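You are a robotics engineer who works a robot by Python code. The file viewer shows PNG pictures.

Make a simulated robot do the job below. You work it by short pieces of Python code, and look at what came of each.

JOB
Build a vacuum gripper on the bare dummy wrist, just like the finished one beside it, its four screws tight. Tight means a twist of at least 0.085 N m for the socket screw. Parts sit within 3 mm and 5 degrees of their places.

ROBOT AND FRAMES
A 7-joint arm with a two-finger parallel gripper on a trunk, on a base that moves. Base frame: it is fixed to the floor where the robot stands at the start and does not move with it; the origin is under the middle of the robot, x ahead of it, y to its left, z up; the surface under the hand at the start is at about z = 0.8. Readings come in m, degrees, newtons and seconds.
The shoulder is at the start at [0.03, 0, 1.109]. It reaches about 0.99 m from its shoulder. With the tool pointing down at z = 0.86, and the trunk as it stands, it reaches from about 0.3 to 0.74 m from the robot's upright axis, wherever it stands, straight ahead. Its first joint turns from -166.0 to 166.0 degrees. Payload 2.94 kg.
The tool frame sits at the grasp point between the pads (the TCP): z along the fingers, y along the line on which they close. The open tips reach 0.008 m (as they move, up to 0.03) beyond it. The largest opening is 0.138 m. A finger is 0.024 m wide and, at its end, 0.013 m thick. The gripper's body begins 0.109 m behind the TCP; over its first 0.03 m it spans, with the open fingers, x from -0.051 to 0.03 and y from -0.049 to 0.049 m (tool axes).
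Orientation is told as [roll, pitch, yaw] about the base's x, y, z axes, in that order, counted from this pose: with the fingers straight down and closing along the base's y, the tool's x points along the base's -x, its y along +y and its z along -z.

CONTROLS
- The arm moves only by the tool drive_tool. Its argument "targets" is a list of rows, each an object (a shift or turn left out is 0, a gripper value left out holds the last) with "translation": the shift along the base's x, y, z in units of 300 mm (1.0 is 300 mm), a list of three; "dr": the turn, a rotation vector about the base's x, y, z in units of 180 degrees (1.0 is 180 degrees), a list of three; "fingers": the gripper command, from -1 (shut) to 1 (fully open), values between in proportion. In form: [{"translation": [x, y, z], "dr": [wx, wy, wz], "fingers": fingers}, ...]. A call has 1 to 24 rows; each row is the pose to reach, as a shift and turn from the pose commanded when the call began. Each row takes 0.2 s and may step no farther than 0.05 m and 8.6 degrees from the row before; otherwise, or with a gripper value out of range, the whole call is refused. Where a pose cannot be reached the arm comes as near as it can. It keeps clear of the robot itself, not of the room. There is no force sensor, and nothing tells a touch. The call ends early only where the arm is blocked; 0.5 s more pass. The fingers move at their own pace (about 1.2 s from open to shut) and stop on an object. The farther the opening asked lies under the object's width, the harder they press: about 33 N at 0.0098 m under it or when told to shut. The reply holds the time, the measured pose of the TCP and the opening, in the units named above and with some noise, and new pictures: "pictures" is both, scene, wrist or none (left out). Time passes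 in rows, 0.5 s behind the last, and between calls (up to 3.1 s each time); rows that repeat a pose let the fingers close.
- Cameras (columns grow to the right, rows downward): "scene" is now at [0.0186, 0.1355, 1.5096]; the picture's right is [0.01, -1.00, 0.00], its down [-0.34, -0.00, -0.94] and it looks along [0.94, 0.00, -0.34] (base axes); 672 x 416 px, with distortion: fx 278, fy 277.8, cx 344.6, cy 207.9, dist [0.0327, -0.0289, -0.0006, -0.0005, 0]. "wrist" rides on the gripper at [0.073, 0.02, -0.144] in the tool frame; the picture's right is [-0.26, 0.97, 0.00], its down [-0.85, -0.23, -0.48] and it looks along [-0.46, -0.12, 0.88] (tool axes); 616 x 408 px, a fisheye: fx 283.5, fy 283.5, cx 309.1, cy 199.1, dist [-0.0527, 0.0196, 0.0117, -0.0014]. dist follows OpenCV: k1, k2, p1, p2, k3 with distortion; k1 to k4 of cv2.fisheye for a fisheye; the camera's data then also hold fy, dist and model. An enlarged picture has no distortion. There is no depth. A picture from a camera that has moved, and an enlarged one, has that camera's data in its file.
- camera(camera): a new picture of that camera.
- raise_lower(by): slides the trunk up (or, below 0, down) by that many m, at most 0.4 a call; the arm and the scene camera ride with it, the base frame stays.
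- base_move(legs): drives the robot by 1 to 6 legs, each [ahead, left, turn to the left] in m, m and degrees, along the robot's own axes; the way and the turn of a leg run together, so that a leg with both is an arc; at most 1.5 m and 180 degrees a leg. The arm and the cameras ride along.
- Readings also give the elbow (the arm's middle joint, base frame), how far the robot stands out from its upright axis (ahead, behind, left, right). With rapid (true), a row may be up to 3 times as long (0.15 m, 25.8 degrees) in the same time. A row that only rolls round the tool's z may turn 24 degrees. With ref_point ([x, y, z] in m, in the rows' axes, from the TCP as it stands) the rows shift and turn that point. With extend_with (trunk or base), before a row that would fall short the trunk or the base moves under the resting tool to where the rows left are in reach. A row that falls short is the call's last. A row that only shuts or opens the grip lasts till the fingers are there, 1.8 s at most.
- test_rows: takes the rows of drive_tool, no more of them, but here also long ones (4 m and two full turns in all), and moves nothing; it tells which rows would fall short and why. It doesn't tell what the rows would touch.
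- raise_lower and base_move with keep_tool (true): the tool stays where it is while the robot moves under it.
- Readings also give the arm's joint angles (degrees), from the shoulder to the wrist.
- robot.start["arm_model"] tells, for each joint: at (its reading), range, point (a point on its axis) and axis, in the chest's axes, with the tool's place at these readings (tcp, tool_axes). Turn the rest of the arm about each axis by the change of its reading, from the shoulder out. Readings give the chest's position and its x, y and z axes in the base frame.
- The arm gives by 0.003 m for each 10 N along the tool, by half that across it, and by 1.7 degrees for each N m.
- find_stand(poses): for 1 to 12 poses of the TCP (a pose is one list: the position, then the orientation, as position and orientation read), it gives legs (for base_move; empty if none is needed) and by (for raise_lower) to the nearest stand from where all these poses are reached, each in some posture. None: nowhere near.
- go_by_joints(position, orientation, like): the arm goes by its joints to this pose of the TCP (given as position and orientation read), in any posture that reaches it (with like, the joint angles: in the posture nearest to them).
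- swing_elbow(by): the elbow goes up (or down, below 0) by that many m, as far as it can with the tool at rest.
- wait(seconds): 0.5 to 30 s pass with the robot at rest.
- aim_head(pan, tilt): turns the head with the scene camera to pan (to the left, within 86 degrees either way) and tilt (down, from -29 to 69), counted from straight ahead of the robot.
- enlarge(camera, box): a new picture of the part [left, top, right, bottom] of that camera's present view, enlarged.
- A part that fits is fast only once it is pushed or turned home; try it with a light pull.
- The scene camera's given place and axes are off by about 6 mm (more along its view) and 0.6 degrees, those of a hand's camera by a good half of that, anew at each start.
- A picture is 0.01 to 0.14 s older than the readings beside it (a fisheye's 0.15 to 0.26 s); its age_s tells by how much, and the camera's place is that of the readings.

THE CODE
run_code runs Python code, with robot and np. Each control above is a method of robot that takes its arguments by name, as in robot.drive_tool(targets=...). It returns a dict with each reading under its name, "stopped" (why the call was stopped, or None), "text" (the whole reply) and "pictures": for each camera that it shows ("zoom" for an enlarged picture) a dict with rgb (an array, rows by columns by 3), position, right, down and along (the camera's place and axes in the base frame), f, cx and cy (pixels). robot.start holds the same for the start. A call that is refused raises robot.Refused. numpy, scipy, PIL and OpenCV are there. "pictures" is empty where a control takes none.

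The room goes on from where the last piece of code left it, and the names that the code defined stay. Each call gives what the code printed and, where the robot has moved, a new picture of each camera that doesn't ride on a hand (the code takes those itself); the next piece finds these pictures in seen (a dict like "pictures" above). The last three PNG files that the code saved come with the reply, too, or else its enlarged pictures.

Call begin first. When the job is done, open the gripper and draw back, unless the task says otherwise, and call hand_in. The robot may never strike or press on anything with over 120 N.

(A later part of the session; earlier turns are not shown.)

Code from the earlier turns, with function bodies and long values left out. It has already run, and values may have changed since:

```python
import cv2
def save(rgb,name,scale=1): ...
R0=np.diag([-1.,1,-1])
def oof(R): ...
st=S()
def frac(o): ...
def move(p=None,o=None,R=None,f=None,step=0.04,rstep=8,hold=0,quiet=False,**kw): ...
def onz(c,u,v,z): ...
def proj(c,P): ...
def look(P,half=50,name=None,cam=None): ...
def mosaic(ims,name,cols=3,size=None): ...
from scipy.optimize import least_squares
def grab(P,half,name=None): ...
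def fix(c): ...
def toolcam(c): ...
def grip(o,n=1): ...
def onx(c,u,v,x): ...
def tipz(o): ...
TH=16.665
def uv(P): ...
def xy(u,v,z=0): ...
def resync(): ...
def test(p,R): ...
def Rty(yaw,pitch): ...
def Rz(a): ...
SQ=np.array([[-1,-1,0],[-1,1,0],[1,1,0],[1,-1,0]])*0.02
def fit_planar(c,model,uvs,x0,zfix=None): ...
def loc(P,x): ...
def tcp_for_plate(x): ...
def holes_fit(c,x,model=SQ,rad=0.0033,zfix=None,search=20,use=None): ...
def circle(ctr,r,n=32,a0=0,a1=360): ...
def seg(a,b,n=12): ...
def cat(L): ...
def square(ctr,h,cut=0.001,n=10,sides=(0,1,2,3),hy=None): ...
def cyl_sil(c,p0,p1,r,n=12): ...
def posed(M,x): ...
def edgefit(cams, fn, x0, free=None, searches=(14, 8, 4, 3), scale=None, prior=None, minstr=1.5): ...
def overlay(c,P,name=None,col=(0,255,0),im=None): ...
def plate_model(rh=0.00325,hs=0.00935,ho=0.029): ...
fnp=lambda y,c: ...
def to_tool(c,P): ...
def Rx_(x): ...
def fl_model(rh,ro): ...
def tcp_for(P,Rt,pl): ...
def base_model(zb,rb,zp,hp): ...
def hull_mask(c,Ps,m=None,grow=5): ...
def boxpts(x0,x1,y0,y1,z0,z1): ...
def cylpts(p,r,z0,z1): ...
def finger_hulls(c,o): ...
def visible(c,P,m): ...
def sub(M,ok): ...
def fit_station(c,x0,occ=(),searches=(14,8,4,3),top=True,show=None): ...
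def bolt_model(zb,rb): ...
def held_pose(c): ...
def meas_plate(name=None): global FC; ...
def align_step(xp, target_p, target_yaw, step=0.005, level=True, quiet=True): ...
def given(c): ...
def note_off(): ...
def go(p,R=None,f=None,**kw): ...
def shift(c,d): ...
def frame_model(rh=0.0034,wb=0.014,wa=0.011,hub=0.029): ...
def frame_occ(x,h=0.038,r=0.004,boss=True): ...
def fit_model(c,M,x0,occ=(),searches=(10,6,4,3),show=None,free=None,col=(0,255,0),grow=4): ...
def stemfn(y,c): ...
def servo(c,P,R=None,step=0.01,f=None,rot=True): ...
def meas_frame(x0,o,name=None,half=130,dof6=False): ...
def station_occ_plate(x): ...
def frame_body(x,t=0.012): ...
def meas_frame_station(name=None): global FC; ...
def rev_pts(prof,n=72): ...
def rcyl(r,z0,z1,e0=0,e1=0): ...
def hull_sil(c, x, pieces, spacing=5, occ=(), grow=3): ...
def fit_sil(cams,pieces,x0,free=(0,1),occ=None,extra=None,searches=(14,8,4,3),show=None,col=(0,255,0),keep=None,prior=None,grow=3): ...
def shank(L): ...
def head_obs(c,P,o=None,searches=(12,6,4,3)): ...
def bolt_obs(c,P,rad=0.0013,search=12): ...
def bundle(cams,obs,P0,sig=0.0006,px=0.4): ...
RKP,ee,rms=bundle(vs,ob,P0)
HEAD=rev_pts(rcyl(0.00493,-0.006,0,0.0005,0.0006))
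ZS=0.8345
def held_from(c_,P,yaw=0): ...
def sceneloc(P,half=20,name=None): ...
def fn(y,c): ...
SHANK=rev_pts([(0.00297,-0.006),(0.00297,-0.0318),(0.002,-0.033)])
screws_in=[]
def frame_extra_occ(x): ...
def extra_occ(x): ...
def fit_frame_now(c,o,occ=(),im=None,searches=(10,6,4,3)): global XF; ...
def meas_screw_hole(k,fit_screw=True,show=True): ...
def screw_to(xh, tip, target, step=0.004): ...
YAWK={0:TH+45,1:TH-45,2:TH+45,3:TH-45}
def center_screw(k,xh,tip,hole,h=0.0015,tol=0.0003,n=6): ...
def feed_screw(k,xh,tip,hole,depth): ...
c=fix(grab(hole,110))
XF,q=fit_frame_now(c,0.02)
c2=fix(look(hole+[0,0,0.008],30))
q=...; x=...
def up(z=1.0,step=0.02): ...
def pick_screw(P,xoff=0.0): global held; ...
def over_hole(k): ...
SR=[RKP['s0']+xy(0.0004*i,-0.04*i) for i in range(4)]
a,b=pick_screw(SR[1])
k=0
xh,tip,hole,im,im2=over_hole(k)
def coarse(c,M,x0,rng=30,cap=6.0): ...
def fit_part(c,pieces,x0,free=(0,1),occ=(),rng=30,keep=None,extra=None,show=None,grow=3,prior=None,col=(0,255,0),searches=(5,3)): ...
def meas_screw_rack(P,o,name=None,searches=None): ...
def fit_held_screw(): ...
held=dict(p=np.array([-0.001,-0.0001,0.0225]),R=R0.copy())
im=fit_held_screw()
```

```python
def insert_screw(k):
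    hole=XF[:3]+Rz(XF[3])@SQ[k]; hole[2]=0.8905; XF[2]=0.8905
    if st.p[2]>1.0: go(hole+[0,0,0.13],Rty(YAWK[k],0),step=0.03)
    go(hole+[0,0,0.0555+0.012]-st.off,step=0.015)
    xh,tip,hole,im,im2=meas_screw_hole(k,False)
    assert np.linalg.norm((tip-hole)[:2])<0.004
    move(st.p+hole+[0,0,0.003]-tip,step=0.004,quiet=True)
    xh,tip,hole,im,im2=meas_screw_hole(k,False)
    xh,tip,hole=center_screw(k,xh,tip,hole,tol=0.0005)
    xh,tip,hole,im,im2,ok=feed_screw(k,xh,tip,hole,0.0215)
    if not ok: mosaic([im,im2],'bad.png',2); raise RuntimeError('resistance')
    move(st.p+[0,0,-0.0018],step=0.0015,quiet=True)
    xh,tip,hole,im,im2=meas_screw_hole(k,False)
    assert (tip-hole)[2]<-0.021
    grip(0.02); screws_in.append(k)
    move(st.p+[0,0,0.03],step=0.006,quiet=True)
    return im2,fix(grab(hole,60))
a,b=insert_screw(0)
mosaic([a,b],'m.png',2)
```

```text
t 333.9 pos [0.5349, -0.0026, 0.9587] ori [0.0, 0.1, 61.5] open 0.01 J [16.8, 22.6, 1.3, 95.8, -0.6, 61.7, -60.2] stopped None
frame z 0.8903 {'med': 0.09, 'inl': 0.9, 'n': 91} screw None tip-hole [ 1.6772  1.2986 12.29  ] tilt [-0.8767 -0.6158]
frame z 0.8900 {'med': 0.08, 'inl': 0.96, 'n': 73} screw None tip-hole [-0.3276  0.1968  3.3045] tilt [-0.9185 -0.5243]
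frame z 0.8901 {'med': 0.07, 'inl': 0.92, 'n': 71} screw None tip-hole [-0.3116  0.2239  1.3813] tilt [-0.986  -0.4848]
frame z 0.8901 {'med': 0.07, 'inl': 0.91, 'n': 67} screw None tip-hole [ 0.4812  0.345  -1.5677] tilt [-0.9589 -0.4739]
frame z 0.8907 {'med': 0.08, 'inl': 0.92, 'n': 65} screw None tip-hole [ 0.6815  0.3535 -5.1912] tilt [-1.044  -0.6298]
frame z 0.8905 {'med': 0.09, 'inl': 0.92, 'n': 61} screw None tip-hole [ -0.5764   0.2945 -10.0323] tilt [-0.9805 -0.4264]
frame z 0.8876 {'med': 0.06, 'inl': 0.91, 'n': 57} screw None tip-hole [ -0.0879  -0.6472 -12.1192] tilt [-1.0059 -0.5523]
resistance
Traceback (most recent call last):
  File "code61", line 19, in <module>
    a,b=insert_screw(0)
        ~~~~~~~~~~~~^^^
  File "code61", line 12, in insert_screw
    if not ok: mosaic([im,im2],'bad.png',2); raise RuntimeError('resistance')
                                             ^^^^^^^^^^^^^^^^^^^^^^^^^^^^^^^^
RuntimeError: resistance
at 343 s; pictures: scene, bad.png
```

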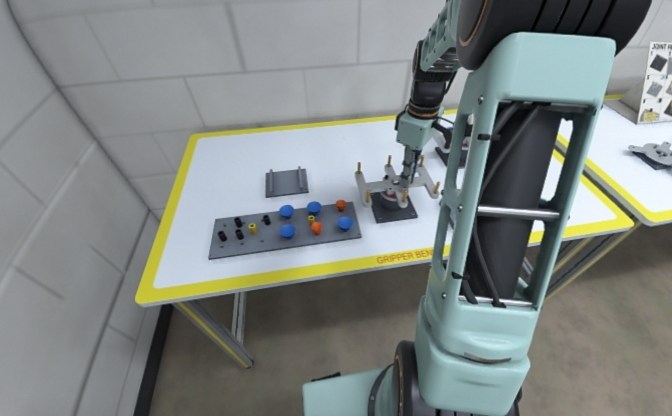

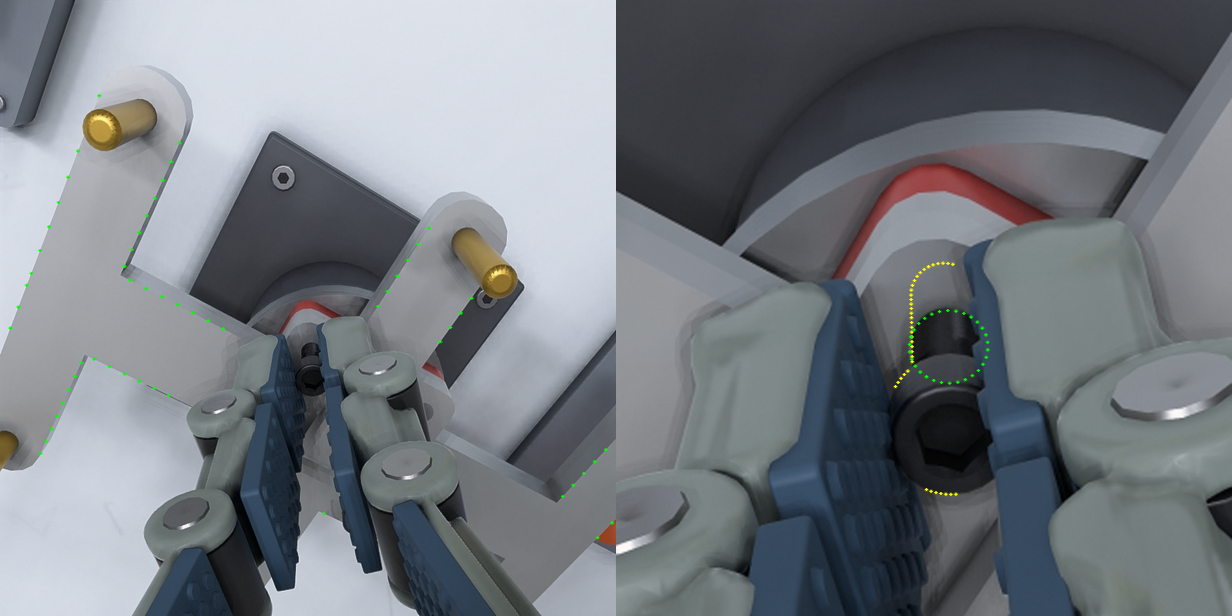

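```python
AIM=np.array([0.00015,0.0003,0])
def feed_screw(k,xh,tip,hole,depth,z0=0.8905):
    im=im2=None; fails=0
    for it in range(16):
        e=tip-hole-AIM; dz=min(0.004,depth+e[2])
        if dz<0.0006: break
        if e[2]>-0.0115 and e[2]-dz<-0.0115: dz=min(dz,e[2]+0.0135)
        move(st.p+[-e[0]*0.5,-e[1]*0.5,-dz],step=0.0015,quiet=True)
        xh,tip,hole,im,im2=meas_screw_hole(k,False)
        if hole[2]<z0-0.0016 and (tip-hole)[2]>-0.0212:
            fails+=1; print('resistance')
            if fails>3: return xh,tip,hole,im,im2,False
            e=tip-hole-AIM
            move(st.p+[-e[0],-e[1],z0-hole[2]+0.0005],step=0.0015,quiet=True)
            xh,tip,hole,im,im2=meas_screw_hole(k,False)
    return xh,tip,hole,im,im2,True
def finish_screw(k,xh,tip,hole):
    xh,tip,hole,im,im2,ok=feed_screw(k,xh,tip,hole,0.0215)
    if not ok: mosaic([im,im2],'bad.png',2); raise RuntimeError('resistance')
    move(st.p+[0,0,-0.0016],step=0.0016,quiet=True)
    xh,tip,hole,im,im2=meas_screw_hole(k,False)
    assert (tip-hole)[2]<-0.021
    grip(0.02); screws_in.append(k)
    move(st.p+[0,0,0.03],step=0.006,quiet=True)
    return im2,fix(grab(hole,60))
def insert_screw(k):
    hole=XF[:3]+Rz(XF[3])@SQ[k]; hole[2]=0.8905; XF[2]=0.8905
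    if st.p[2]>1.0: go(hole+[0,0,0.13],Rty(YAWK[k],0),step=0.03)
    go(hole+[0,0,0.0555+0.012]-st.off,step=0.015)
    xh,tip,hole,im,im2=meas_screw_hole(k,False)
    assert np.linalg.norm((tip-hole)[:2])<0.004
    move(st.p+hole+[0,0,0.003]-tip,step=0.004,quiet=True)
    xh,tip,hole,im,im2=meas_screw_hole(k,False)
    xh,tip,hole=center_screw(k,xh,tip,hole,tol=0.0005)
    return finish_screw(k,xh,tip,hole)
move(st.p+[0.0002,0.0009,0.0035],step=0.0015,quiet=True)
xh,tip,hole,im,im2=meas_screw_hole(0,False)
a,b=finish_screw(0,xh,tip,hole)
mosaic([a,b],'m.png',2)
```

```text
frame z 0.8902 {'med': 0.05, 'inl': 0.89, 'n': 63} screw None tip-hole [  0.6575   0.4069 -11.2135] tilt [-0.9071 -0.5073]
frame z 0.8909 {'med': 0.06, 'inl': 0.9, 'n': 59} screw None tip-hole [ -0.0552   0.3665 -14.2055] tilt [-0.9775 -0.4892]
frame z 0.8904 {'med': 0.08, 'inl': 0.93, 'n': 56} screw None tip-hole [  0.1117   0.4059 -17.6594] tilt [-0.8946 -0.4721]
frame z 0.8900 {'med': 0.07, 'inl': 0.93, 'n': 55} screw None tip-hole [  0.2672   0.0493 -21.08  ] tilt [-0.9069 -0.5995]
frame z 0.8894 {'med': 0.05, 'inl': 0.91, 'n': 55} screw None tip-hole [  0.6336   0.057  -22.1028] tilt [-0.9676 -0.5486]
opening 0.0196
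at 352 s; pictures: scene, m.png
```

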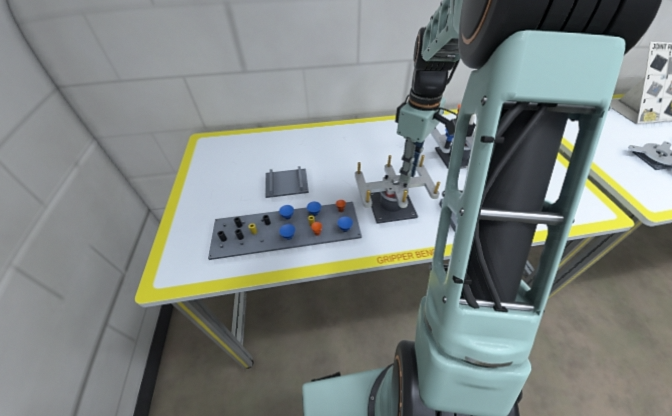

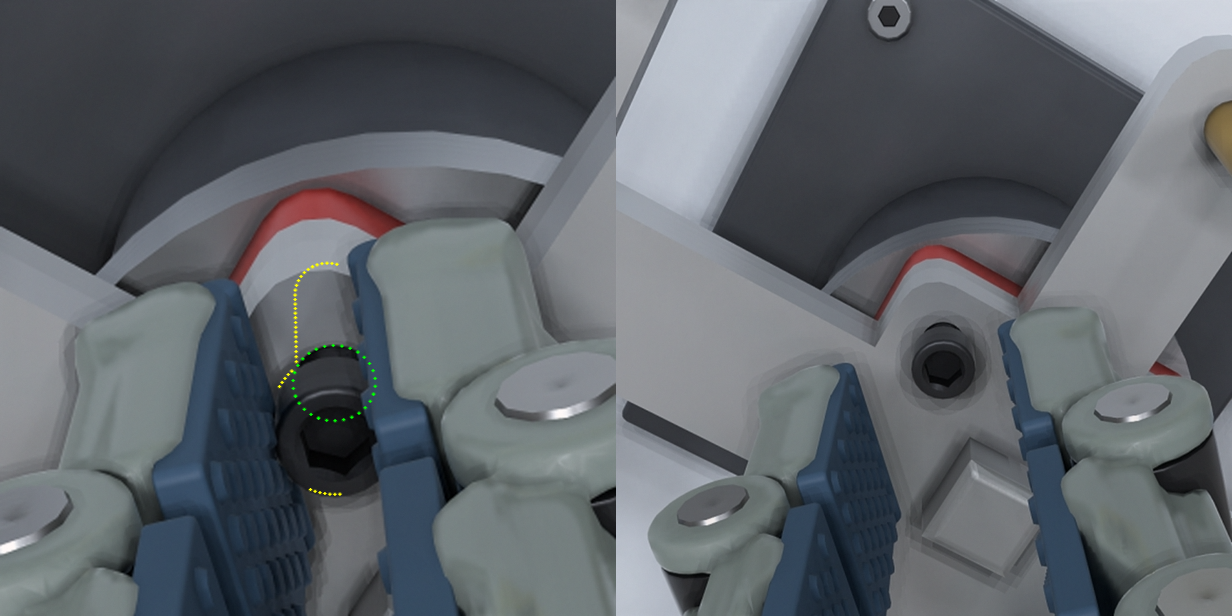

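```python
up(1.03)
KH=xy(0.4915,-0.417,0.918); kv=[]
for dy,pt in ((0,0),(-80,0),(70,0),(-80,-25)):
    R=Rty(TH+dy,pt); go(KH+np.array([0,0,0.0])-R[:,2]*0.085,R,f=frac(0.09),step=0.035)
    kv.append(fix(grab(KH-[0,0,0.02],100)))
mosaic(kv,'m.png',2)
```

```text
t 355.8 pos [0.5894, -0.2589, 1.0041] ori [-0.1, 0.0, 16.6] open 0.0894 J [35.1, 38.9, -11.0, 62.1, 6.9, 79.5, -44.8] stopped None
t 359.1 pos [0.5906, -0.2598, 1.003] ori [0.0, 0.2, -63.6] open 0.0894 J [26.3, 41.1, -28.2, 62.1, 18.5, 80.9, 28.9] stopped None
t 364.2 pos [0.5897, -0.2597, 1.0052] ori [0.1, 0.2, 86.5] open 0.0894 J [42.2, 38.7, 2.0, 61.9, -1.5, 79.4, -110.1] stopped None
t 369.4 pos [0.5726, -0.2266, 0.9969] ori [0.3, -24.9, -63.6] open 0.0894 J [0.9, 26.0, -38.6, 95.1, -2.2, 46.2, 47.4] stopped None
at 370 s; pictures: scene, m.png
```

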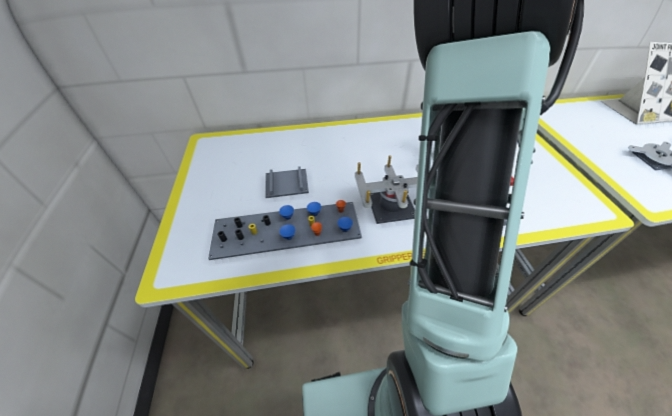

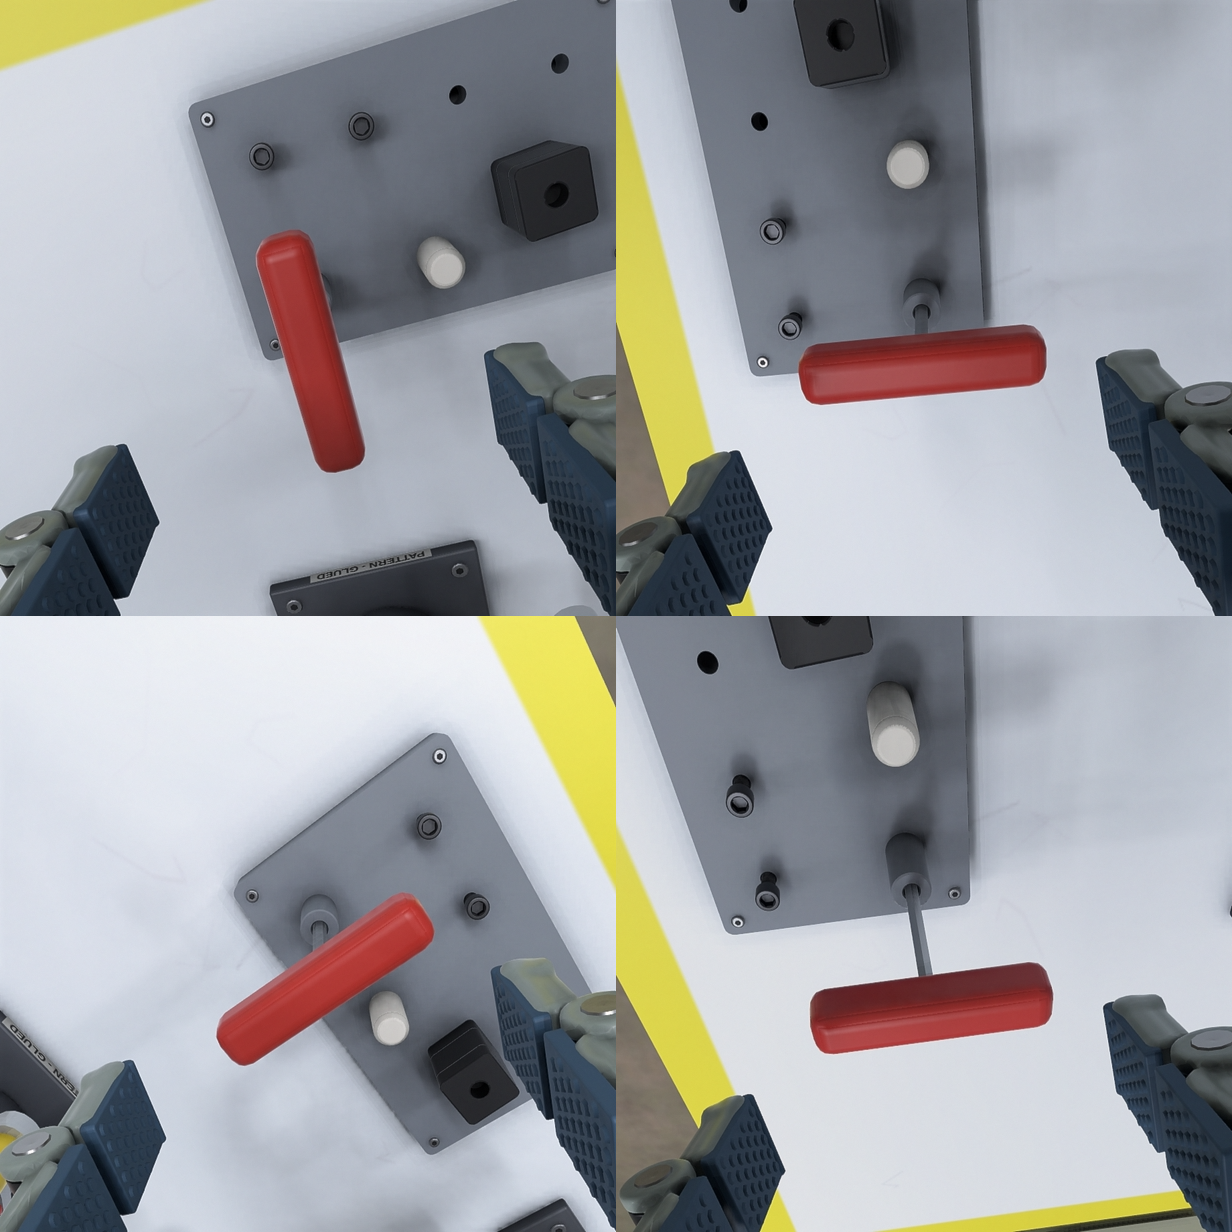

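```python
def rbox(L,W,H,r,n=5):
    th=np.linspace(0,np.pi/2,n); D=np.array([[np.cos(a)*np.cos(b),np.sin(a)*np.cos(b),np.sin(b)] for a in th for b in th])
    return np.concatenate([(np.array([L/2-r,W/2-r,H/2-r])+r*D)*[a,b,c_] for a in(1,-1) for b in (1,-1) for c_ in (1,-1)])
def red_contour(c):
    a=c['rgb'].astype(float); s=a[...,0]-(a[...,1]+a[...,2])/2
    m=((s>28)&(a[...,1]<0.75*a[...,0])).astype(np.uint8); m=cv2.morphologyEx(m,cv2.MORPH_OPEN,np.ones((3,3)))
    cs,_=cv2.findContours(m,cv2.RETR_EXTERNAL,cv2.CHAIN_APPROX_NONE); return max(cs,key=cv2.contourArea)[:,0].astype(float)
def hull_dist(h,pts):
    h=h[:,0].astype(float); e=np.roll(h,-1,0)-h; ln=np.linalg.norm(e,axis=1); ok=ln>1e-6; h,e,ln=h[ok],e[ok],ln[ok]
    nrm=np.stack([e[:,1],-e[:,0]],1)/ln[:,None]
    if ((h.mean(0)-h)*nrm).sum()>0: nrm=-nrm
    return ((pts[:,None]-h[None])*nrm[None]).sum(2).max(1)
conts=[red_contour(c)[::4] for c in kv]
def f(x):
    out=[]; P=x[:3]+rbox(*x[4:8])@Rz(x[3]*1000).T
    for i,(c,ct) in enumerate(zip(kv,conts)):
        q=proj(shift(c,x[8+3*i:11+3*i]),P); idx=cv2.convexHull(q.astype(np.float32),returnPoints=False)[:,0]
        out.append((hull_dist(q[idx][:,None],ct)+0.4)/2)
    return np.concatenate(out+[x[8:]/0.0005])
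s=least_squares(f,np.concatenate([KH-[0,0,0.009],[TH/1000,0.08,0.018,0.018,0.004],np.zeros(12)]),x_scale=0.001,loss='soft_l1')
print(s.x[:8]*1000,uv(s.x[:3]),s.x[8:]*1000,np.sqrt((s.fun**2).mean()))
KX=np.array([*s.x[:3],s.x[3]*1000]); KD=s.x[4:8].copy()
```

```text
[ 588.8006 -258.3502  917.0212   16.6316   79.0968   17.2989   19.5308    5.822 ] [ 0.49   -0.4164  0.917 ] [ 0.3903  0.5297  0.1775 -0.0851 -0.2557 -0.1102 -0.1898 -0.2889 -0.1184 -0.0465  0.1173  0.0559] 0.2038552269914295
at 370 s; pictures: none, as the robot has not moved
```

```python
def pick_screw(P,xoff=0.0):
    global held
    up(1.0); P=np.array(P,float); P[2]=ZS; ofs=xy(-xoff,0)
    go(P+ofs+[0,0,0.17],Rty(TH,0),f=frac(0.022),step=0.03)
    go(P+ofs+xy(-0.006,0)+[0,0,0.06]-st.off,step=0.02)
    c,P,i0=meas_screw_rack(P,0.022)
    servo(c,P+ofs+[0,0,0.036],Rty(TH,0),step=0.008)
    c,P,i1=meas_screw_rack(P,0.022)
    servo(c,P+ofs+[0,0,0.0225],Rty(TH,0),step=0.005)
    for i in range(4):
        c,P,i2=meas_screw_rack(P,0.022)
        t=to_tool(c,P)
        if abs(t[1]+0.0001)<0.0005 and abs(t[0]+xoff)<0.0015: break
        servo(c,P+ofs+[0,0,0.0225],step=0.005)
    grip(0.014); grip(0.003)
    if not 0.009<st.last['opening']<0.011: raise RuntimeError('bad grip')
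    held=held_from(c,P); held['p'][1]=-0.0001
    move(st.p+[0,0,0.022],step=0.004,quiet=True)
    move(st.p+xy(-0.01,0,0.15),step=0.02,quiet=True)
    go(xy(0.385,-0.22,1.02))
    return i2,fit_held_screw()
go(xy(0.43,-0.38,1.02),Rty(TH,0))
a,b=pick_screw(SR[2],0.004)
mosaic([a,b],'m.png',2)
```

```text
t 373.0 pos [0.5199, -0.2425, 1.0214] ori [0.2, 0.1, 16.5] open 0.0894 J [31.8, 26.4, -15.5, 80.6, 7.1, 74.3, -47.4] stopped None
t 374.4 pos [0.5174, -0.2436, 1.0057] ori [0.3, 0.1, 16.5] open 0.0216 J [32.0, 26.9, -15.4, 82.3, 7.3, 72.2, -47.8] stopped None
t 376.6 pos [0.5146, -0.2432, 0.8944] ori [0.3, 0.1, 16.5] open 0.0216 J [32.7, 32.7, -14.0, 92.4, 9.0, 56.3, -49.3] stopped None
screw [ 0.5236 -0.2425  0.8345] {'med': 0.48, 'inl': 0.84, 'n': 56} in tool [-9.7005 -1.8962 60.0092]
screw [ 0.5227 -0.242   0.8345] {'med': 0.55, 'inl': 0.77, 'n': 65} in tool [-3.1661  0.9653 36.003 ]
screw [ 0.5231 -0.2414  0.8345] {'med': 0.62, 'inl': 0.77, 'n': 71} in tool [-4.5096  0.4232 22.5211]
screw [ 0.5235 -0.2406  0.8345] {'med': 0.69, 'inl': 0.85, 'n': 71} in tool [-4.54   0.51  22.519]
screw [ 0.524  -0.2405  0.8345] {'med': 0.63, 'inl': 0.78, 'n': 72} in tool [-4.3937 -0.0685 22.5119]
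opening 0.0138
opening 0.0097
t 389.9 pos [0.4332, -0.101, 1.0223] ori [0.2, 0.0, 16.9] open 0.0097 J [20.1, 5.4, -10.6, 108.5, 1.3, 66.3, -31.3] stopped None
held [-4.613  -0.1398 22.5117] tilt change [-0.1078 -0.7028] {'med': 0.01, 'inl': 1.0, 'n': 38}
at 390 s; pictures: scene, m.png
```

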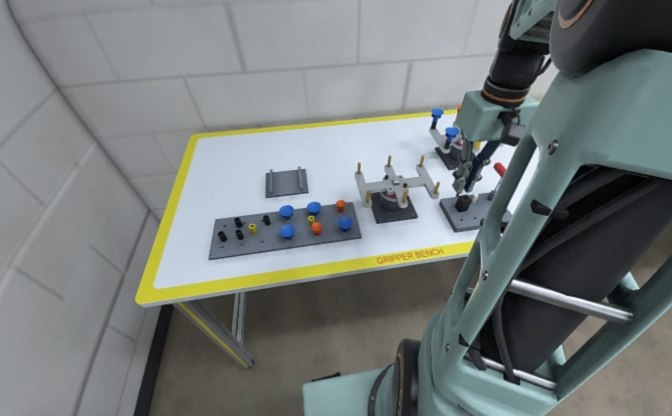

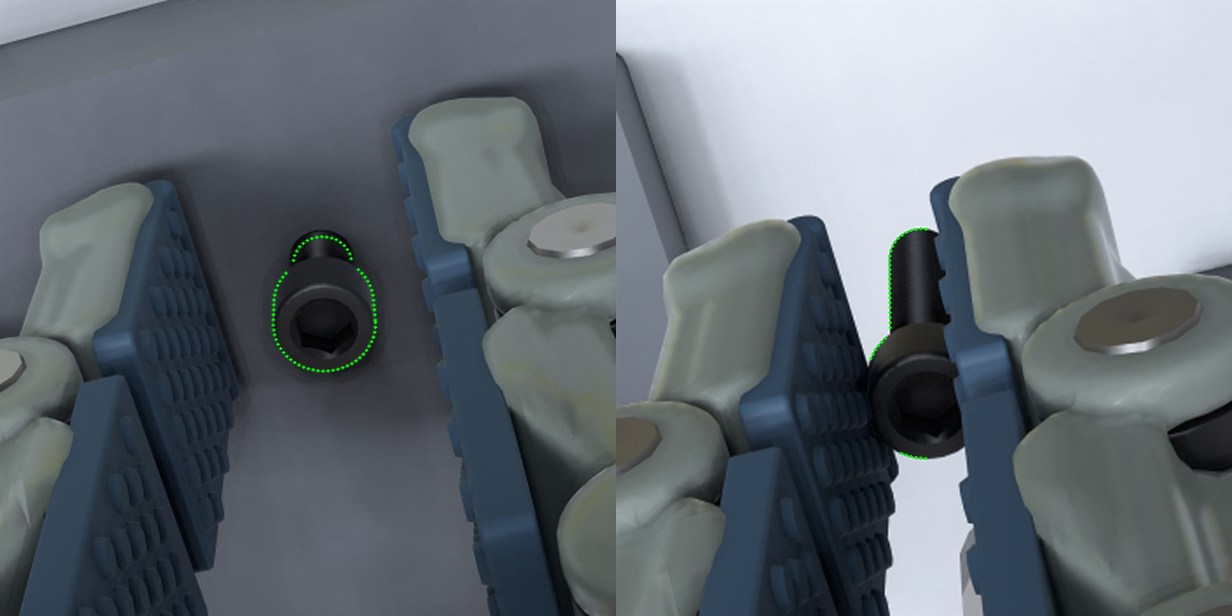

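```python
def insert_screw(k):
    hole=XF[:3]+Rz(XF[3])@SQ[k]; hole[2]=0.8905; XF[2]=0.8905
    R=Rty(YAWK[k],0); o=-R@np.array([held['p'][0],held['p'][1],0])
    if st.p[2]>1.0: go(hole+o+[0,0,0.13],R,step=0.03)
    go(hole+o+[0,0,0.0555+0.014]-st.off,step=0.015)
    xh,tip,hole,im,im2=meas_screw_hole(k,False)
    assert np.linalg.norm((tip-hole)[:2])<0.004
    move(st.p+hole+[0,0,0.003]-tip,step=0.004,quiet=True)
    xh,tip,hole,im,im2=meas_screw_hole(k,False)
    xh,tip,hole=center_screw(k,xh,tip,hole,tol=0.0005)
    return finish_screw(k,xh,tip,hole)
a,b=insert_screw(3)
mosaic([a,b],'m.png',2)
```

```text
t 392.5 pos [0.5677, 0.0092, 1.0213] ori [0.0, 0.0, -28.7] open 0.0097 J [7.0, 24.9, -10.6, 82.3, 4.6, 73.2, 27.4] stopped None
t 394.3 pos [0.5688, 0.0108, 0.9604] ori [0.0, 0.0, -28.6] open 0.0097 J [6.9, 27.9, -10.2, 88.1, 5.2, 64.5, 27.1] stopped None
frame z 0.8911 {'med': 0.16, 'inl': 0.95, 'n': 115} screw None tip-hole [-0.4868  0.144  13.3819] tilt [-0.3049 -0.4746]
frame z 0.8911 {'med': 0.18, 'inl': 0.94, 'n': 110} screw None tip-hole [-0.5676  0.0611  3.0593] tilt [-0.3777 -0.5635]
frame z 0.8904 {'med': 0.19, 'inl': 0.94, 'n': 108} screw None tip-hole [0.5603 0.1591 2.1765] tilt [-0.3366 -0.5245]
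frame z 0.8903 {'med': 0.17, 'inl': 0.95, 'n': 109} screw None tip-hole [-0.5377 -0.0205  2.2699] tilt [-0.2596 -0.6137]
frame z 0.8906 {'med': 0.21, 'inl': 0.91, 'n': 108} screw None tip-hole [0.6063 0.098  1.1856] tilt [-0.2377 -0.4972]
frame z 0.8907 {'med': 0.19, 'inl': 0.93, 'n': 108} screw None tip-hole [-0.5552 -0.0292  1.0953] tilt [-0.4091 -0.441 ]
frame z 0.8907 {'med': 0.19, 'inl': 0.93, 'n': 108} screw None tip-hole [ 0.6757 -0.9941  1.1029] tilt [-0.3053 -0.5281]
frame z 0.8908 {'med': 0.2, 'inl': 0.91, 'n': 109} screw None tip-hole [0.4704 0.5456 0.9778] tilt [-0.3582 -0.6493]
frame z 0.8911 {'med': 0.1, 'inl': 0.94, 'n': 107} screw None tip-hole [-0.4884  0.3522 -3.2488] tilt [-0.2773 -0.5574]
frame z 0.8909 {'med': 0.18, 'inl': 0.92, 'n': 107} screw None tip-hole [-0.4267  0.2801 -7.105 ] tilt [-0.3119 -0.575 ]
frame z 0.8903 {'med': 0.21, 'inl': 0.91, 'n': 105} screw None tip-hole [  0.4168   0.3019 -10.5177] tilt [-0.3122 -0.5791]
frame z 0.8910 {'med': 0.23, 'inl': 0.92, 'n': 103} screw None tip-hole [  0.5284   0.2889 -14.1319] tilt [-0.319  -0.5374]
frame z 0.8907 {'med': 0.19, 'inl': 0.94, 'n': 101} screw None tip-hole [  0.5656   0.2199 -17.8788] tilt [-0.2521 -0.5815]
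frame z 0.8913 {'med': 0.23, 'inl': 0.95, 'n': 100} screw None tip-hole [  0.3126   0.1718 -22.0862] tilt [-0.1667 -0.5764]
frame z 0.8898 {'med': 0.18, 'inl': 0.95, 'n': 101} screw None tip-hole [  0.377    0.0834 -22.1607] tilt [-0.2251 -0.7899]
opening 0.0197
at 414 s; pictures: scene, m.png
```

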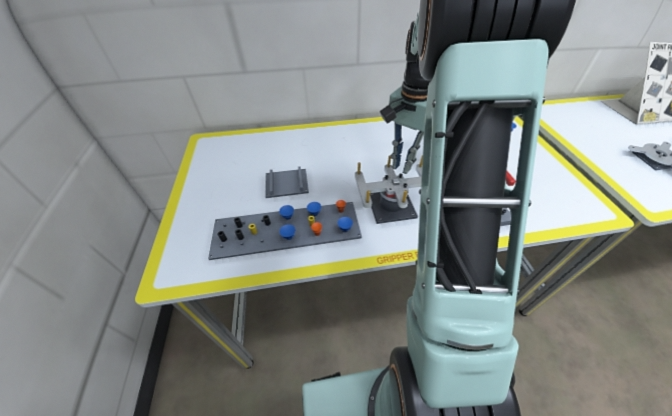

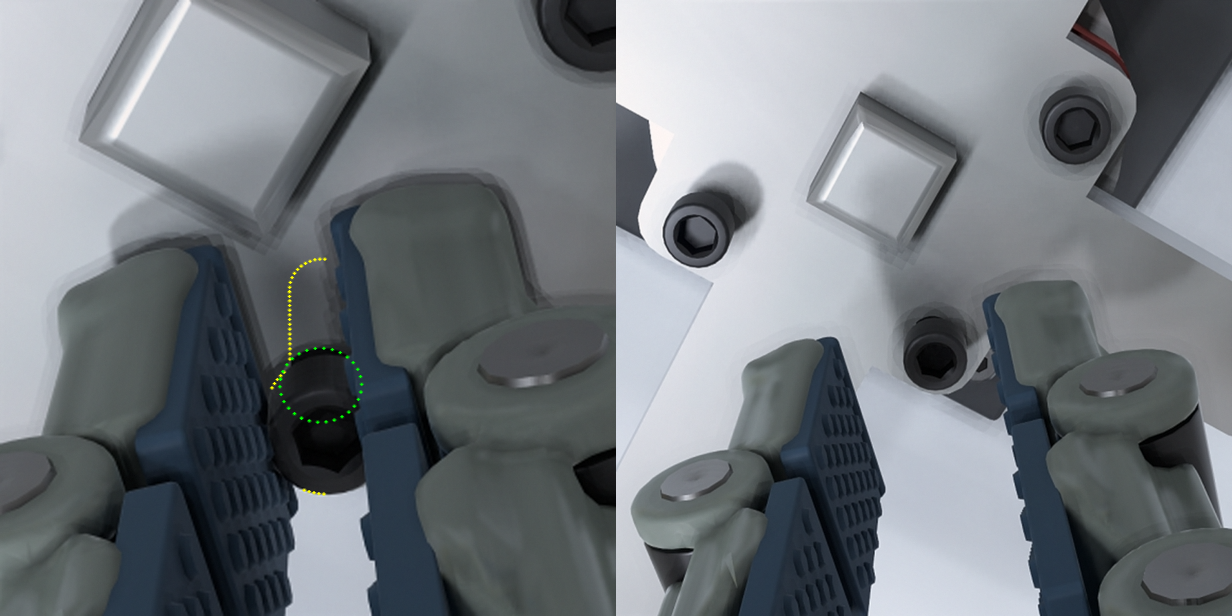

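```python
up(1.03)
go(xy(0.42,-0.33,1.03),Rty(TH,0))
a,b=pick_screw(SR[3],0.004)
mosaic([a,b],'m.png',2)
```

```text
t 417.6 pos [0.4968, -0.1965, 1.029] ori [-0.1, -0.1, 16.4] open 0.0197 J [31.4, 19.0, -9.9, 89.3, 3.3, 72.0, -41.4] stopped None
t 419.3 pos [0.5293, -0.2797, 1.0051] ori [0.1, 0.2, 16.3] open 0.0216 J [38.5, 30.9, -10.8, 75.6, 5.6, 74.2, -49.0] stopped None
t 421.5 pos [0.5249, -0.2796, 0.8957] ori [0.1, 0.2, 16.3] open 0.0216 J [38.0, 36.0, -11.4, 86.0, 7.7, 58.9, -50.9] stopped None
screw [ 0.5362 -0.281   0.8345] {'med': 0.45, 'inl': 0.73, 'n': 56} in tool [-10.5178  -2.3517  60.0446]
screw [ 0.5354 -0.2795  0.8345] {'med': 0.32, 'inl': 0.77, 'n': 65} in tool [-3.474   1.6907 36.0191]
screw [ 0.5348 -0.279   0.8345] {'med': 0.82, 'inl': 0.71, 'n': 72} in tool [-3.6866  0.6416 22.4778]
screw [ 0.5352 -0.2793  0.8345] {'med': 0.55, 'inl': 0.74, 'n': 73} in tool [-4.3987 -0.4121 22.4894]
opening 0.014
opening 0.01
t 435.6 pos [0.4309, -0.1005, 1.0243] ori [0.0, 0.2, 16.9] open 0.01 J [22.8, 5.0, -7.2, 108.5, 0.6, 66.8, -30.4] stopped None
held [-4.4748 -0.0755 22.4891] tilt change [-0.8109 -0.8633] {'med': 0.22, 'inl': 1.0, 'n': 38}
at 436 s; pictures: scene, m.png
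```

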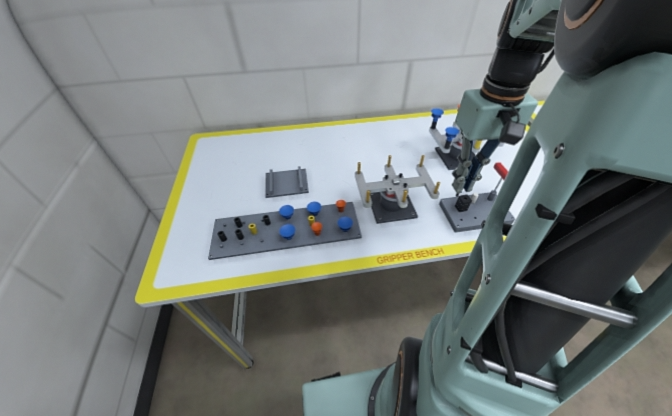

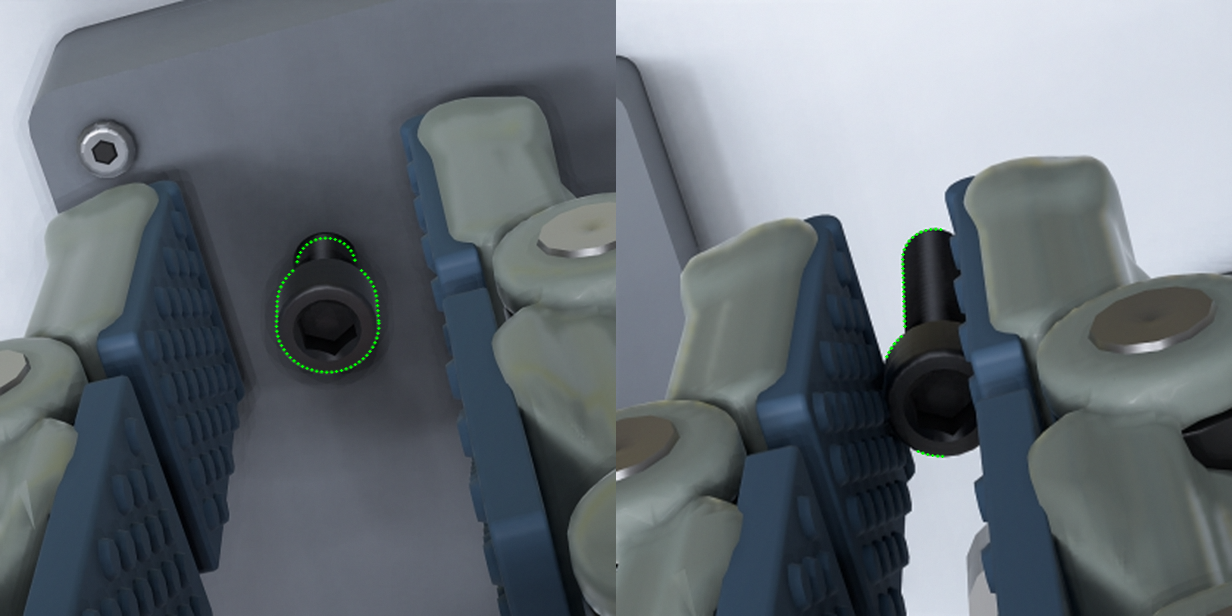

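```python
a,b=insert_screw(1)
up(0.99)
go(XF[:3]+xy(0.02,0,0.09),Rty(TH,0),f=frac(0.06))
c=fix(grab(XF[:3],50))
mosaic([a,c],'m.png',2)
```

```text
t 438.2 pos [0.5193, 0.0377, 1.0227] ori [-0.2, 0.3, -28.4] open 0.01 J [7.6, 17.4, -4.3, 92.4, 1.5, 70.5, 33.0] stopped None
t 440.1 pos [0.5204, 0.0368, 0.9588] ori [-0.1, 0.4, -28.4] open 0.01 J [7.6, 20.9, -4.3, 98.4, 1.9, 61.1, 32.6] stopped None
frame z 0.8910 {'med': 0.06, 'inl': 0.99, 'n': 74} screw None tip-hole [ 0.6856 -0.8338 13.3447] tilt [-1.1818 -0.7155]
frame z 0.8903 {'med': 0.03, 'inl': 0.92, 'n': 64} screw None tip-hole [-0.4206  0.033   3.6726] tilt [-1.0263 -0.6686]
frame z 0.8902 {'med': 0.05, 'inl': 0.95, 'n': 62} screw None tip-hole [-0.2741 -1.0455  1.6033] tilt [-1.0921 -0.7188]
frame z 0.8901 {'med': 0.03, 'inl': 0.92, 'n': 63} screw None tip-hole [-0.467   0.3981  1.7073] tilt [-1.0986 -0.7342]
frame z 0.8901 {'med': 0.05, 'inl': 0.94, 'n': 62} screw None tip-hole [-0.4316  0.3746  1.7227] tilt [-1.0948 -0.735 ]
frame z 0.8913 {'med': 0.1, 'inl': 0.94, 'n': 63} screw None tip-hole [0.6196 0.4773 0.5587] tilt [-1.1204 -0.7739]
frame z 0.8911 {'med': 0.02, 'inl': 0.92, 'n': 63} screw None tip-hole [ 0.6978 -0.5531  1.67  ] tilt [-1.0286 -0.6805]
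frame z 0.8911 {'med': 0.03, 'inl': 0.95, 'n': 65} screw None tip-hole [-0.4747  0.3229  1.6799] tilt [-1.0042 -0.709 ]
frame z 0.8909 {'med': 0.02, 'inl': 0.93, 'n': 59} screw None tip-hole [-0.3929  0.2714 -2.1396] tilt [-1.155  -0.6943]
frame z 0.8907 {'med': 0.02, 'inl': 0.91, 'n': 56} screw None tip-hole [ 0.6643  0.3952 -5.9023] tilt [-1.0398 -0.7938]
frame z 0.8909 {'med': 0.03, 'inl': 0.94, 'n': 52} screw None tip-hole [  0.0265   0.2308 -10.1202] tilt [-1.1279 -0.7067]
frame z 0.8903 {'med': 0.02, 'inl': 0.91, 'n': 53} screw None tip-hole [  0.231   -0.1879 -12.9158] tilt [-1.0196 -0.7018]
frame z 0.8912 {'med': 0.04, 'inl': 0.92, 'n': 53} screw None tip-hole [ -0.395   -0.2753 -17.7677] tilt [-0.9872 -0.7224]
frame z 0.8909 {'med': 0.01, 'inl': 0.93, 'n': 54} screw None tip-hole [ -0.1695   0.0612 -21.239 ] tilt [-1.204  -0.8277]
frame z 0.8903 {'med': 0.02, 'inl': 0.85, 'n': 52} screw None tip-hole [ -0.2013  -0.321  -22.1721] tilt [-1.3395 -0.7847]
opening 0.0198
t 463.8 pos [0.5667, 0.0267, 0.9803] ori [-0.1, 0.2, 16.5] open 0.0596 J [14.4, 26.5, 2.6, 85.9, -1.4, 67.9, -11.4] stopped None
at 464 s; pictures: scene, m.png
```

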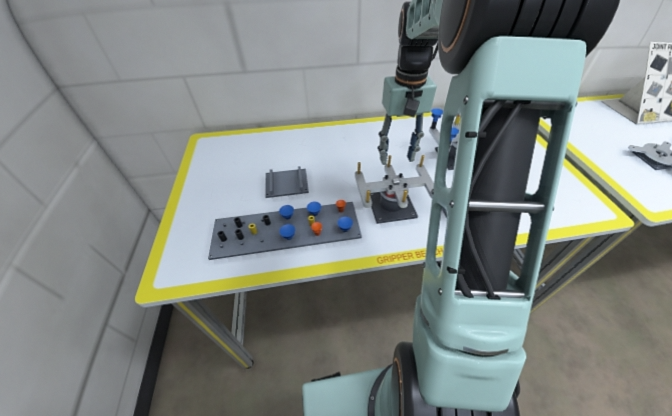

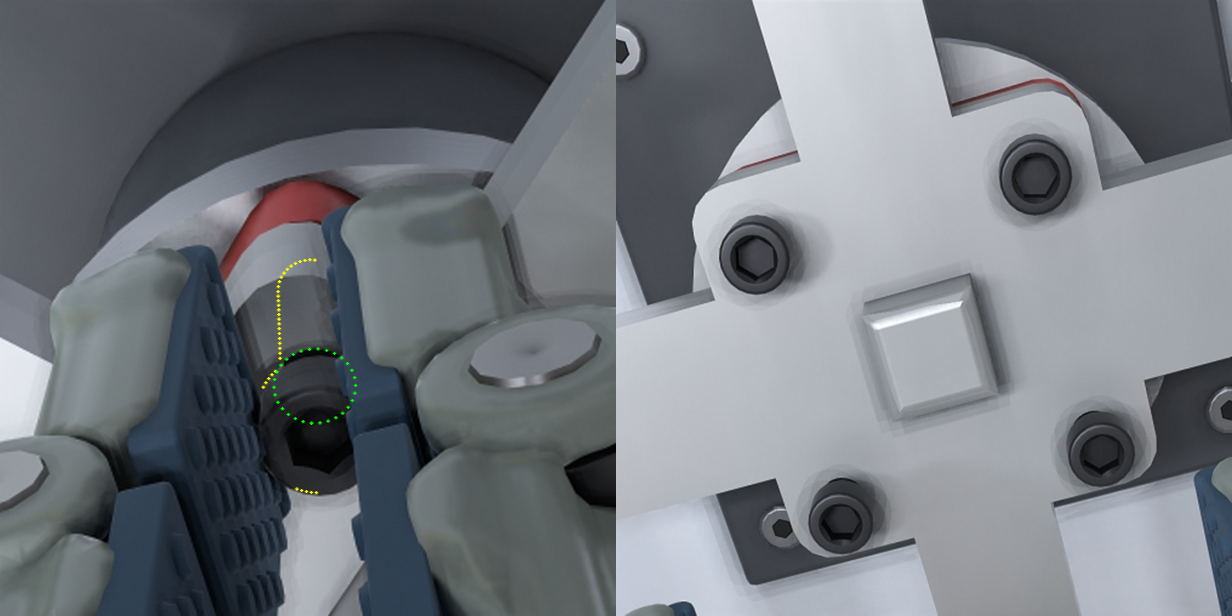

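```python
cw=fix(look(XF[:3],110)); XF[2]=0.8905; XF,q=fit_frame_now(cw,0.06); print(XF,q)
def rectify(c,P,half=0.007,n=420,gamma=0.55):
    t=np.linspace(-half,half,n); X,Y=np.meshgrid(t,-t)
    q=proj(c,np.stack([P[0]+X.ravel(),P[1]+Y.ravel(),np.full(n*n,P[2])],1)).reshape(n,n,2).astype(np.float32)
    im=cv2.remap(c['rgb'],q[...,0],q[...,1],cv2.INTER_CUBIC); return im
def stretch(im,hi=None):
    hi=hi or np.percentile(im[im.shape[0]//4:-im.shape[0]//4,im.shape[1]//4:-im.shape[1]//4],98)*1.2
    return (np.clip(im/hi,0,1)**0.8*255).astype(np.uint8)
SC={};ims=[]
for k in range(4):
    P=XF[:3]+Rz(XF[3])@SQ[k]+[0.00013,0.00022,0.011]
    c2=fix(look(P,25)); x,q=fit_part(c2,[HEAD],[*P,0],rng=12); print(k,(x[:3]-P)*1000,q)
    SC[k]=(c2,x[:3]); ims.append(stretch(rectify(c2,x[:3],n=560)))
mosaic(ims,'m.png',2)
```

```text
[ 0.5478  0.0226  0.8907 16.6694] {'med': 0.02, 'inl': 0.97, 'n': 148}
0 [0.1057 0.2909 0.    ] {'med': 0.28, 'inl': 0.88, 'n': 72}
1 [0.0237 0.17   0.    ] {'med': 0.62, 'inl': 0.9, 'n': 73}
2 [-0.1008  0.1937  0.    ] {'med': 0.48, 'inl': 0.75, 'n': 68}
3 [-0.022   0.3161  0.    ] {'med': 0.29, 'inl': 0.77, 'n': 66}
at 464 s; pictures: m.png
```

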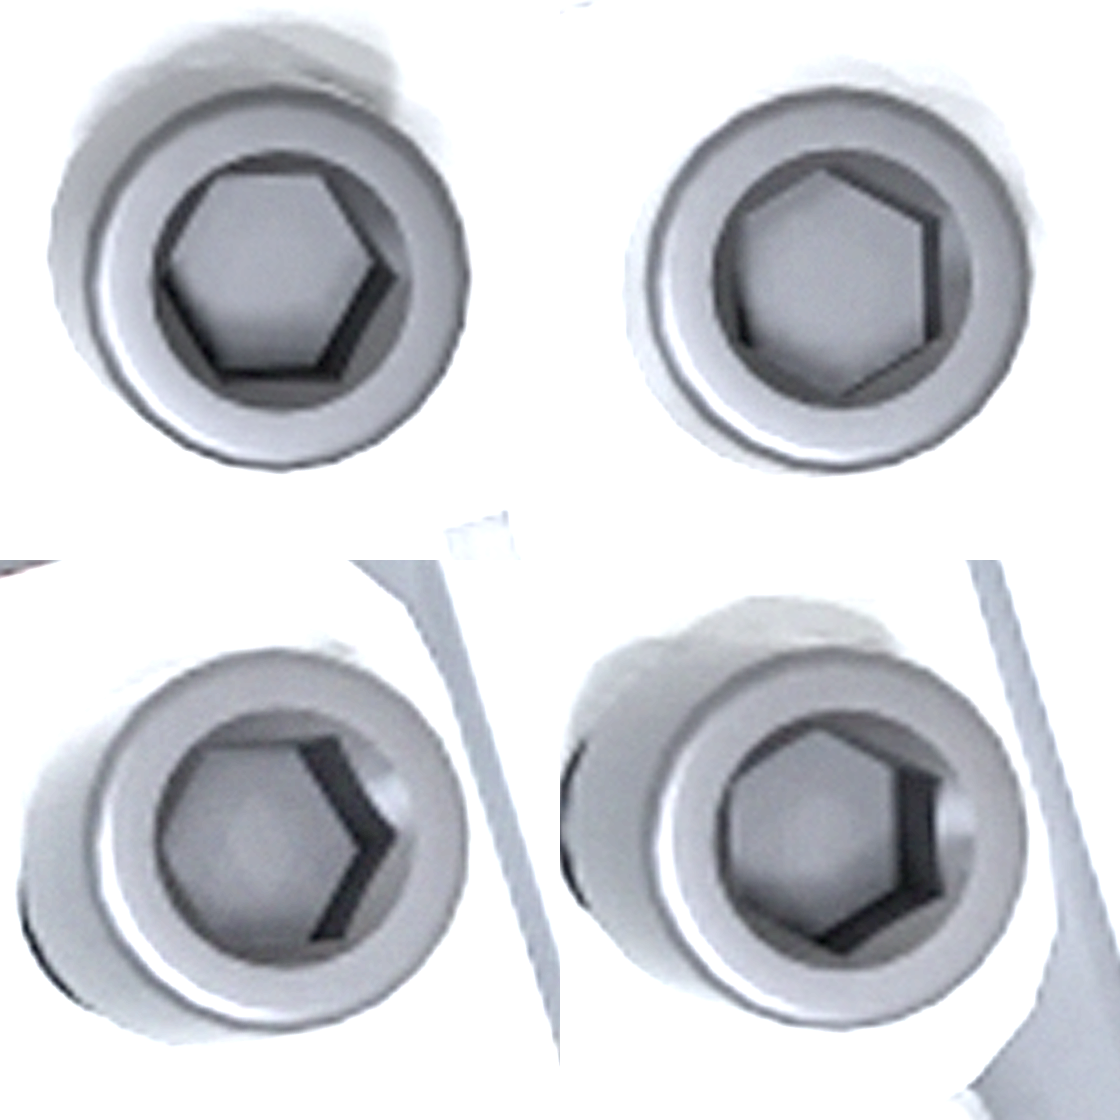

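```python
def hex_angle(c,P,rmax=0.0030):
    n=200; half=0.005; g=rectify(c,P,half,n).astype(np.float32).mean(2); g=cv2.GaussianBlur(np.sqrt(g),(0,0),2.0)
    gx=cv2.Sobel(g,cv2.CV_32F,1,0); gy=-cv2.Sobel(g,cv2.CV_32F,0,1)
    t=np.linspace(-half,half,n); X,Y=np.meshgrid(t,-t); m=np.hypot(X,Y)<rmax
    w=(gx**2+gy**2)[m]; s=(w*np.exp(6j*np.arctan2(gy,gx)[m])).sum()/w.sum()
    return (np.degrees(np.angle(s))/6+30)%60,abs(s)   # direction of a corner
for k in range(4): print(k,hex_angle(*SC[k]))
SOFF={k:Rz(XF[3]).T@(SC[k][1]-XF[:3]) for k in range(4)}; print(SOFF)
HANDLE=rbox(0.0794,0.0176,0.0198,0.0058,6)
up(1.03)
KYAW=TH-90
go(KX[:3]+[0,0,0.11],Rty(KYAW,0),f=frac(0.10),step=0.03)
go(KX[:3]+[0,0,0.05]-st.off,step=0.015)
def meas_handle(x0,o,free=(0,1,2,3),half=130,rng=20):
    c=fix(grab(x0[:3],half)); im=c['rgb'].copy()
    x,q=fit_part(c,[HANDLE],x0,free=free,occ=finger_hulls(c,o),show=im,rng=rng)
    print('handle',x,q,'in tool',to_tool(c,x[:3])*1000,'rel yaw',x[3]-oof(c['Rtrue'])[2]); return c,x,im
c,kx,im=meas_handle(KX,0.10,(0,1,3))
c2=fix(look(KX[:3]-[0,0,0.06],30))
mosaic([im,c2],'m.png',2)
```

```text
0 (np.float32(0.99303627), np.float32(0.7776526))
1 (np.float32(32.21062), np.float32(0.63449675))
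2 (np.float32(2.3006744), np.float32(0.6840042))
3 (np.float32(31.553873), np.float32(0.6360246))
{0: array([-0.0196, -0.0196,  0.011 ]), 1: array([-0.0197,  0.0203,  0.011 ]), 2: array([0.0201, 0.0204, 0.011 ]), 3: array([ 0.0203, -0.0195,  0.011 ])}
t 468.8 pos [0.5865, -0.2601, 1.0273] ori [-0.1, 0.1, -73.6] open 0.0994 J [31.5, 39.0, -18.9, 59.5, 11.9, 83.5, 42.6] stopped None
t 470.6 pos [0.5884, -0.2584, 0.9682] ori [-0.1, 0.1, -73.6] open 0.0994 J [30.8, 40.7, -18.5, 66.6, 12.5, 74.7, 42.1] stopped None
handle [ 0.5888 -0.2574  0.917  16.7456] {'med': 0.26, 'inl': 0.98, 'n': 99} in tool [ 0.5886  0.4536 50.0955] rel yaw 90.45397840758011
at 471 s; pictures: scene, m.png
```

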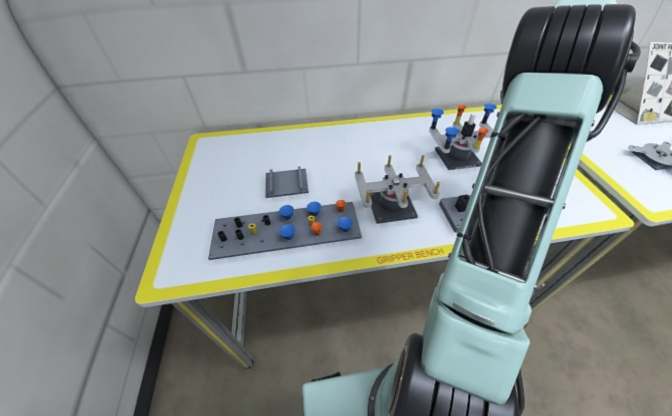

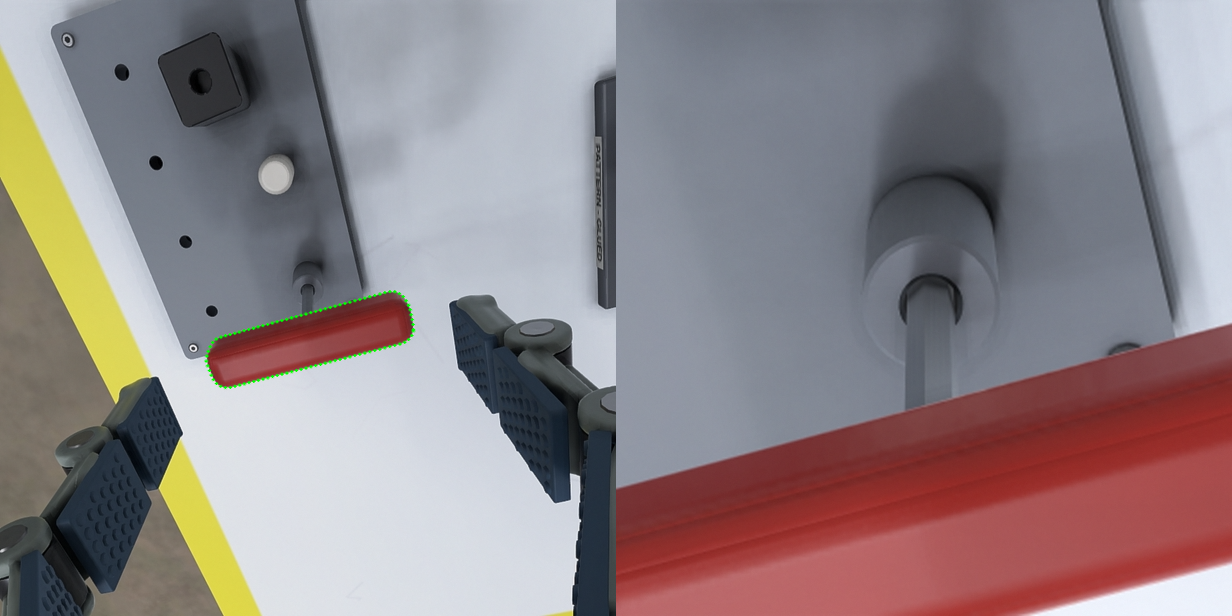

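```python
servo(c,kx[:3]+[0,0,0.013],Rty(kx[3]-90,0),step=0.008,f=frac(0.094))
for i in range(6):
    c,kx,im=meas_handle(kx,0.094,(0,1,3),half=110)
    t=to_tool(c,kx[:3])
    if abs(t[0])<0.00035 and abs(t[1])<0.0006 and abs(kx[3]-oof(c['Rtrue'])[2]-90)<0.5: break
    servo(c,kx[:3]+[0,0,0.013],Rty(kx[3]-90,0) if i==0 else None)
grip(0.083); grip(0.06)
c,kx,im=meas_handle(kx,0.079,(0,1,3),half=110,rng=8)
c2=fix(look(kx[:3]-[0,0,0.07],30)); HOLD_VIEW=c2
mosaic([im,c2],'m.png',2)
```

```text
handle [ 0.5899 -0.2573  0.917  16.6712] {'med': 0.49, 'inl': 0.85, 'n': 153} in tool [-0.178   0.9917 13.0063] rel yaw 89.88868225711371
handle [ 0.5893 -0.2575  0.917  16.7226] {'med': 0.48, 'inl': 0.9, 'n': 146} in tool [-0.0096 -0.6403 13.0021] rel yaw 89.98970363489025
handle [ 0.5887 -0.2577  0.917  16.7062] {'med': 0.5, 'inl': 0.93, 'n': 147} in tool [-0.0979 -0.5795 13.0014] rel yaw 89.97338891282033
opening 0.0822
opening 0.0802
handle [ 0.5888 -0.2578  0.917  16.7573] {'med': 0.48, 'inl': 0.99, 'n': 117} in tool [-0.2555 -0.5247 13.    ] rel yaw 89.9154902369759
at 478 s; pictures: scene, m.png
```

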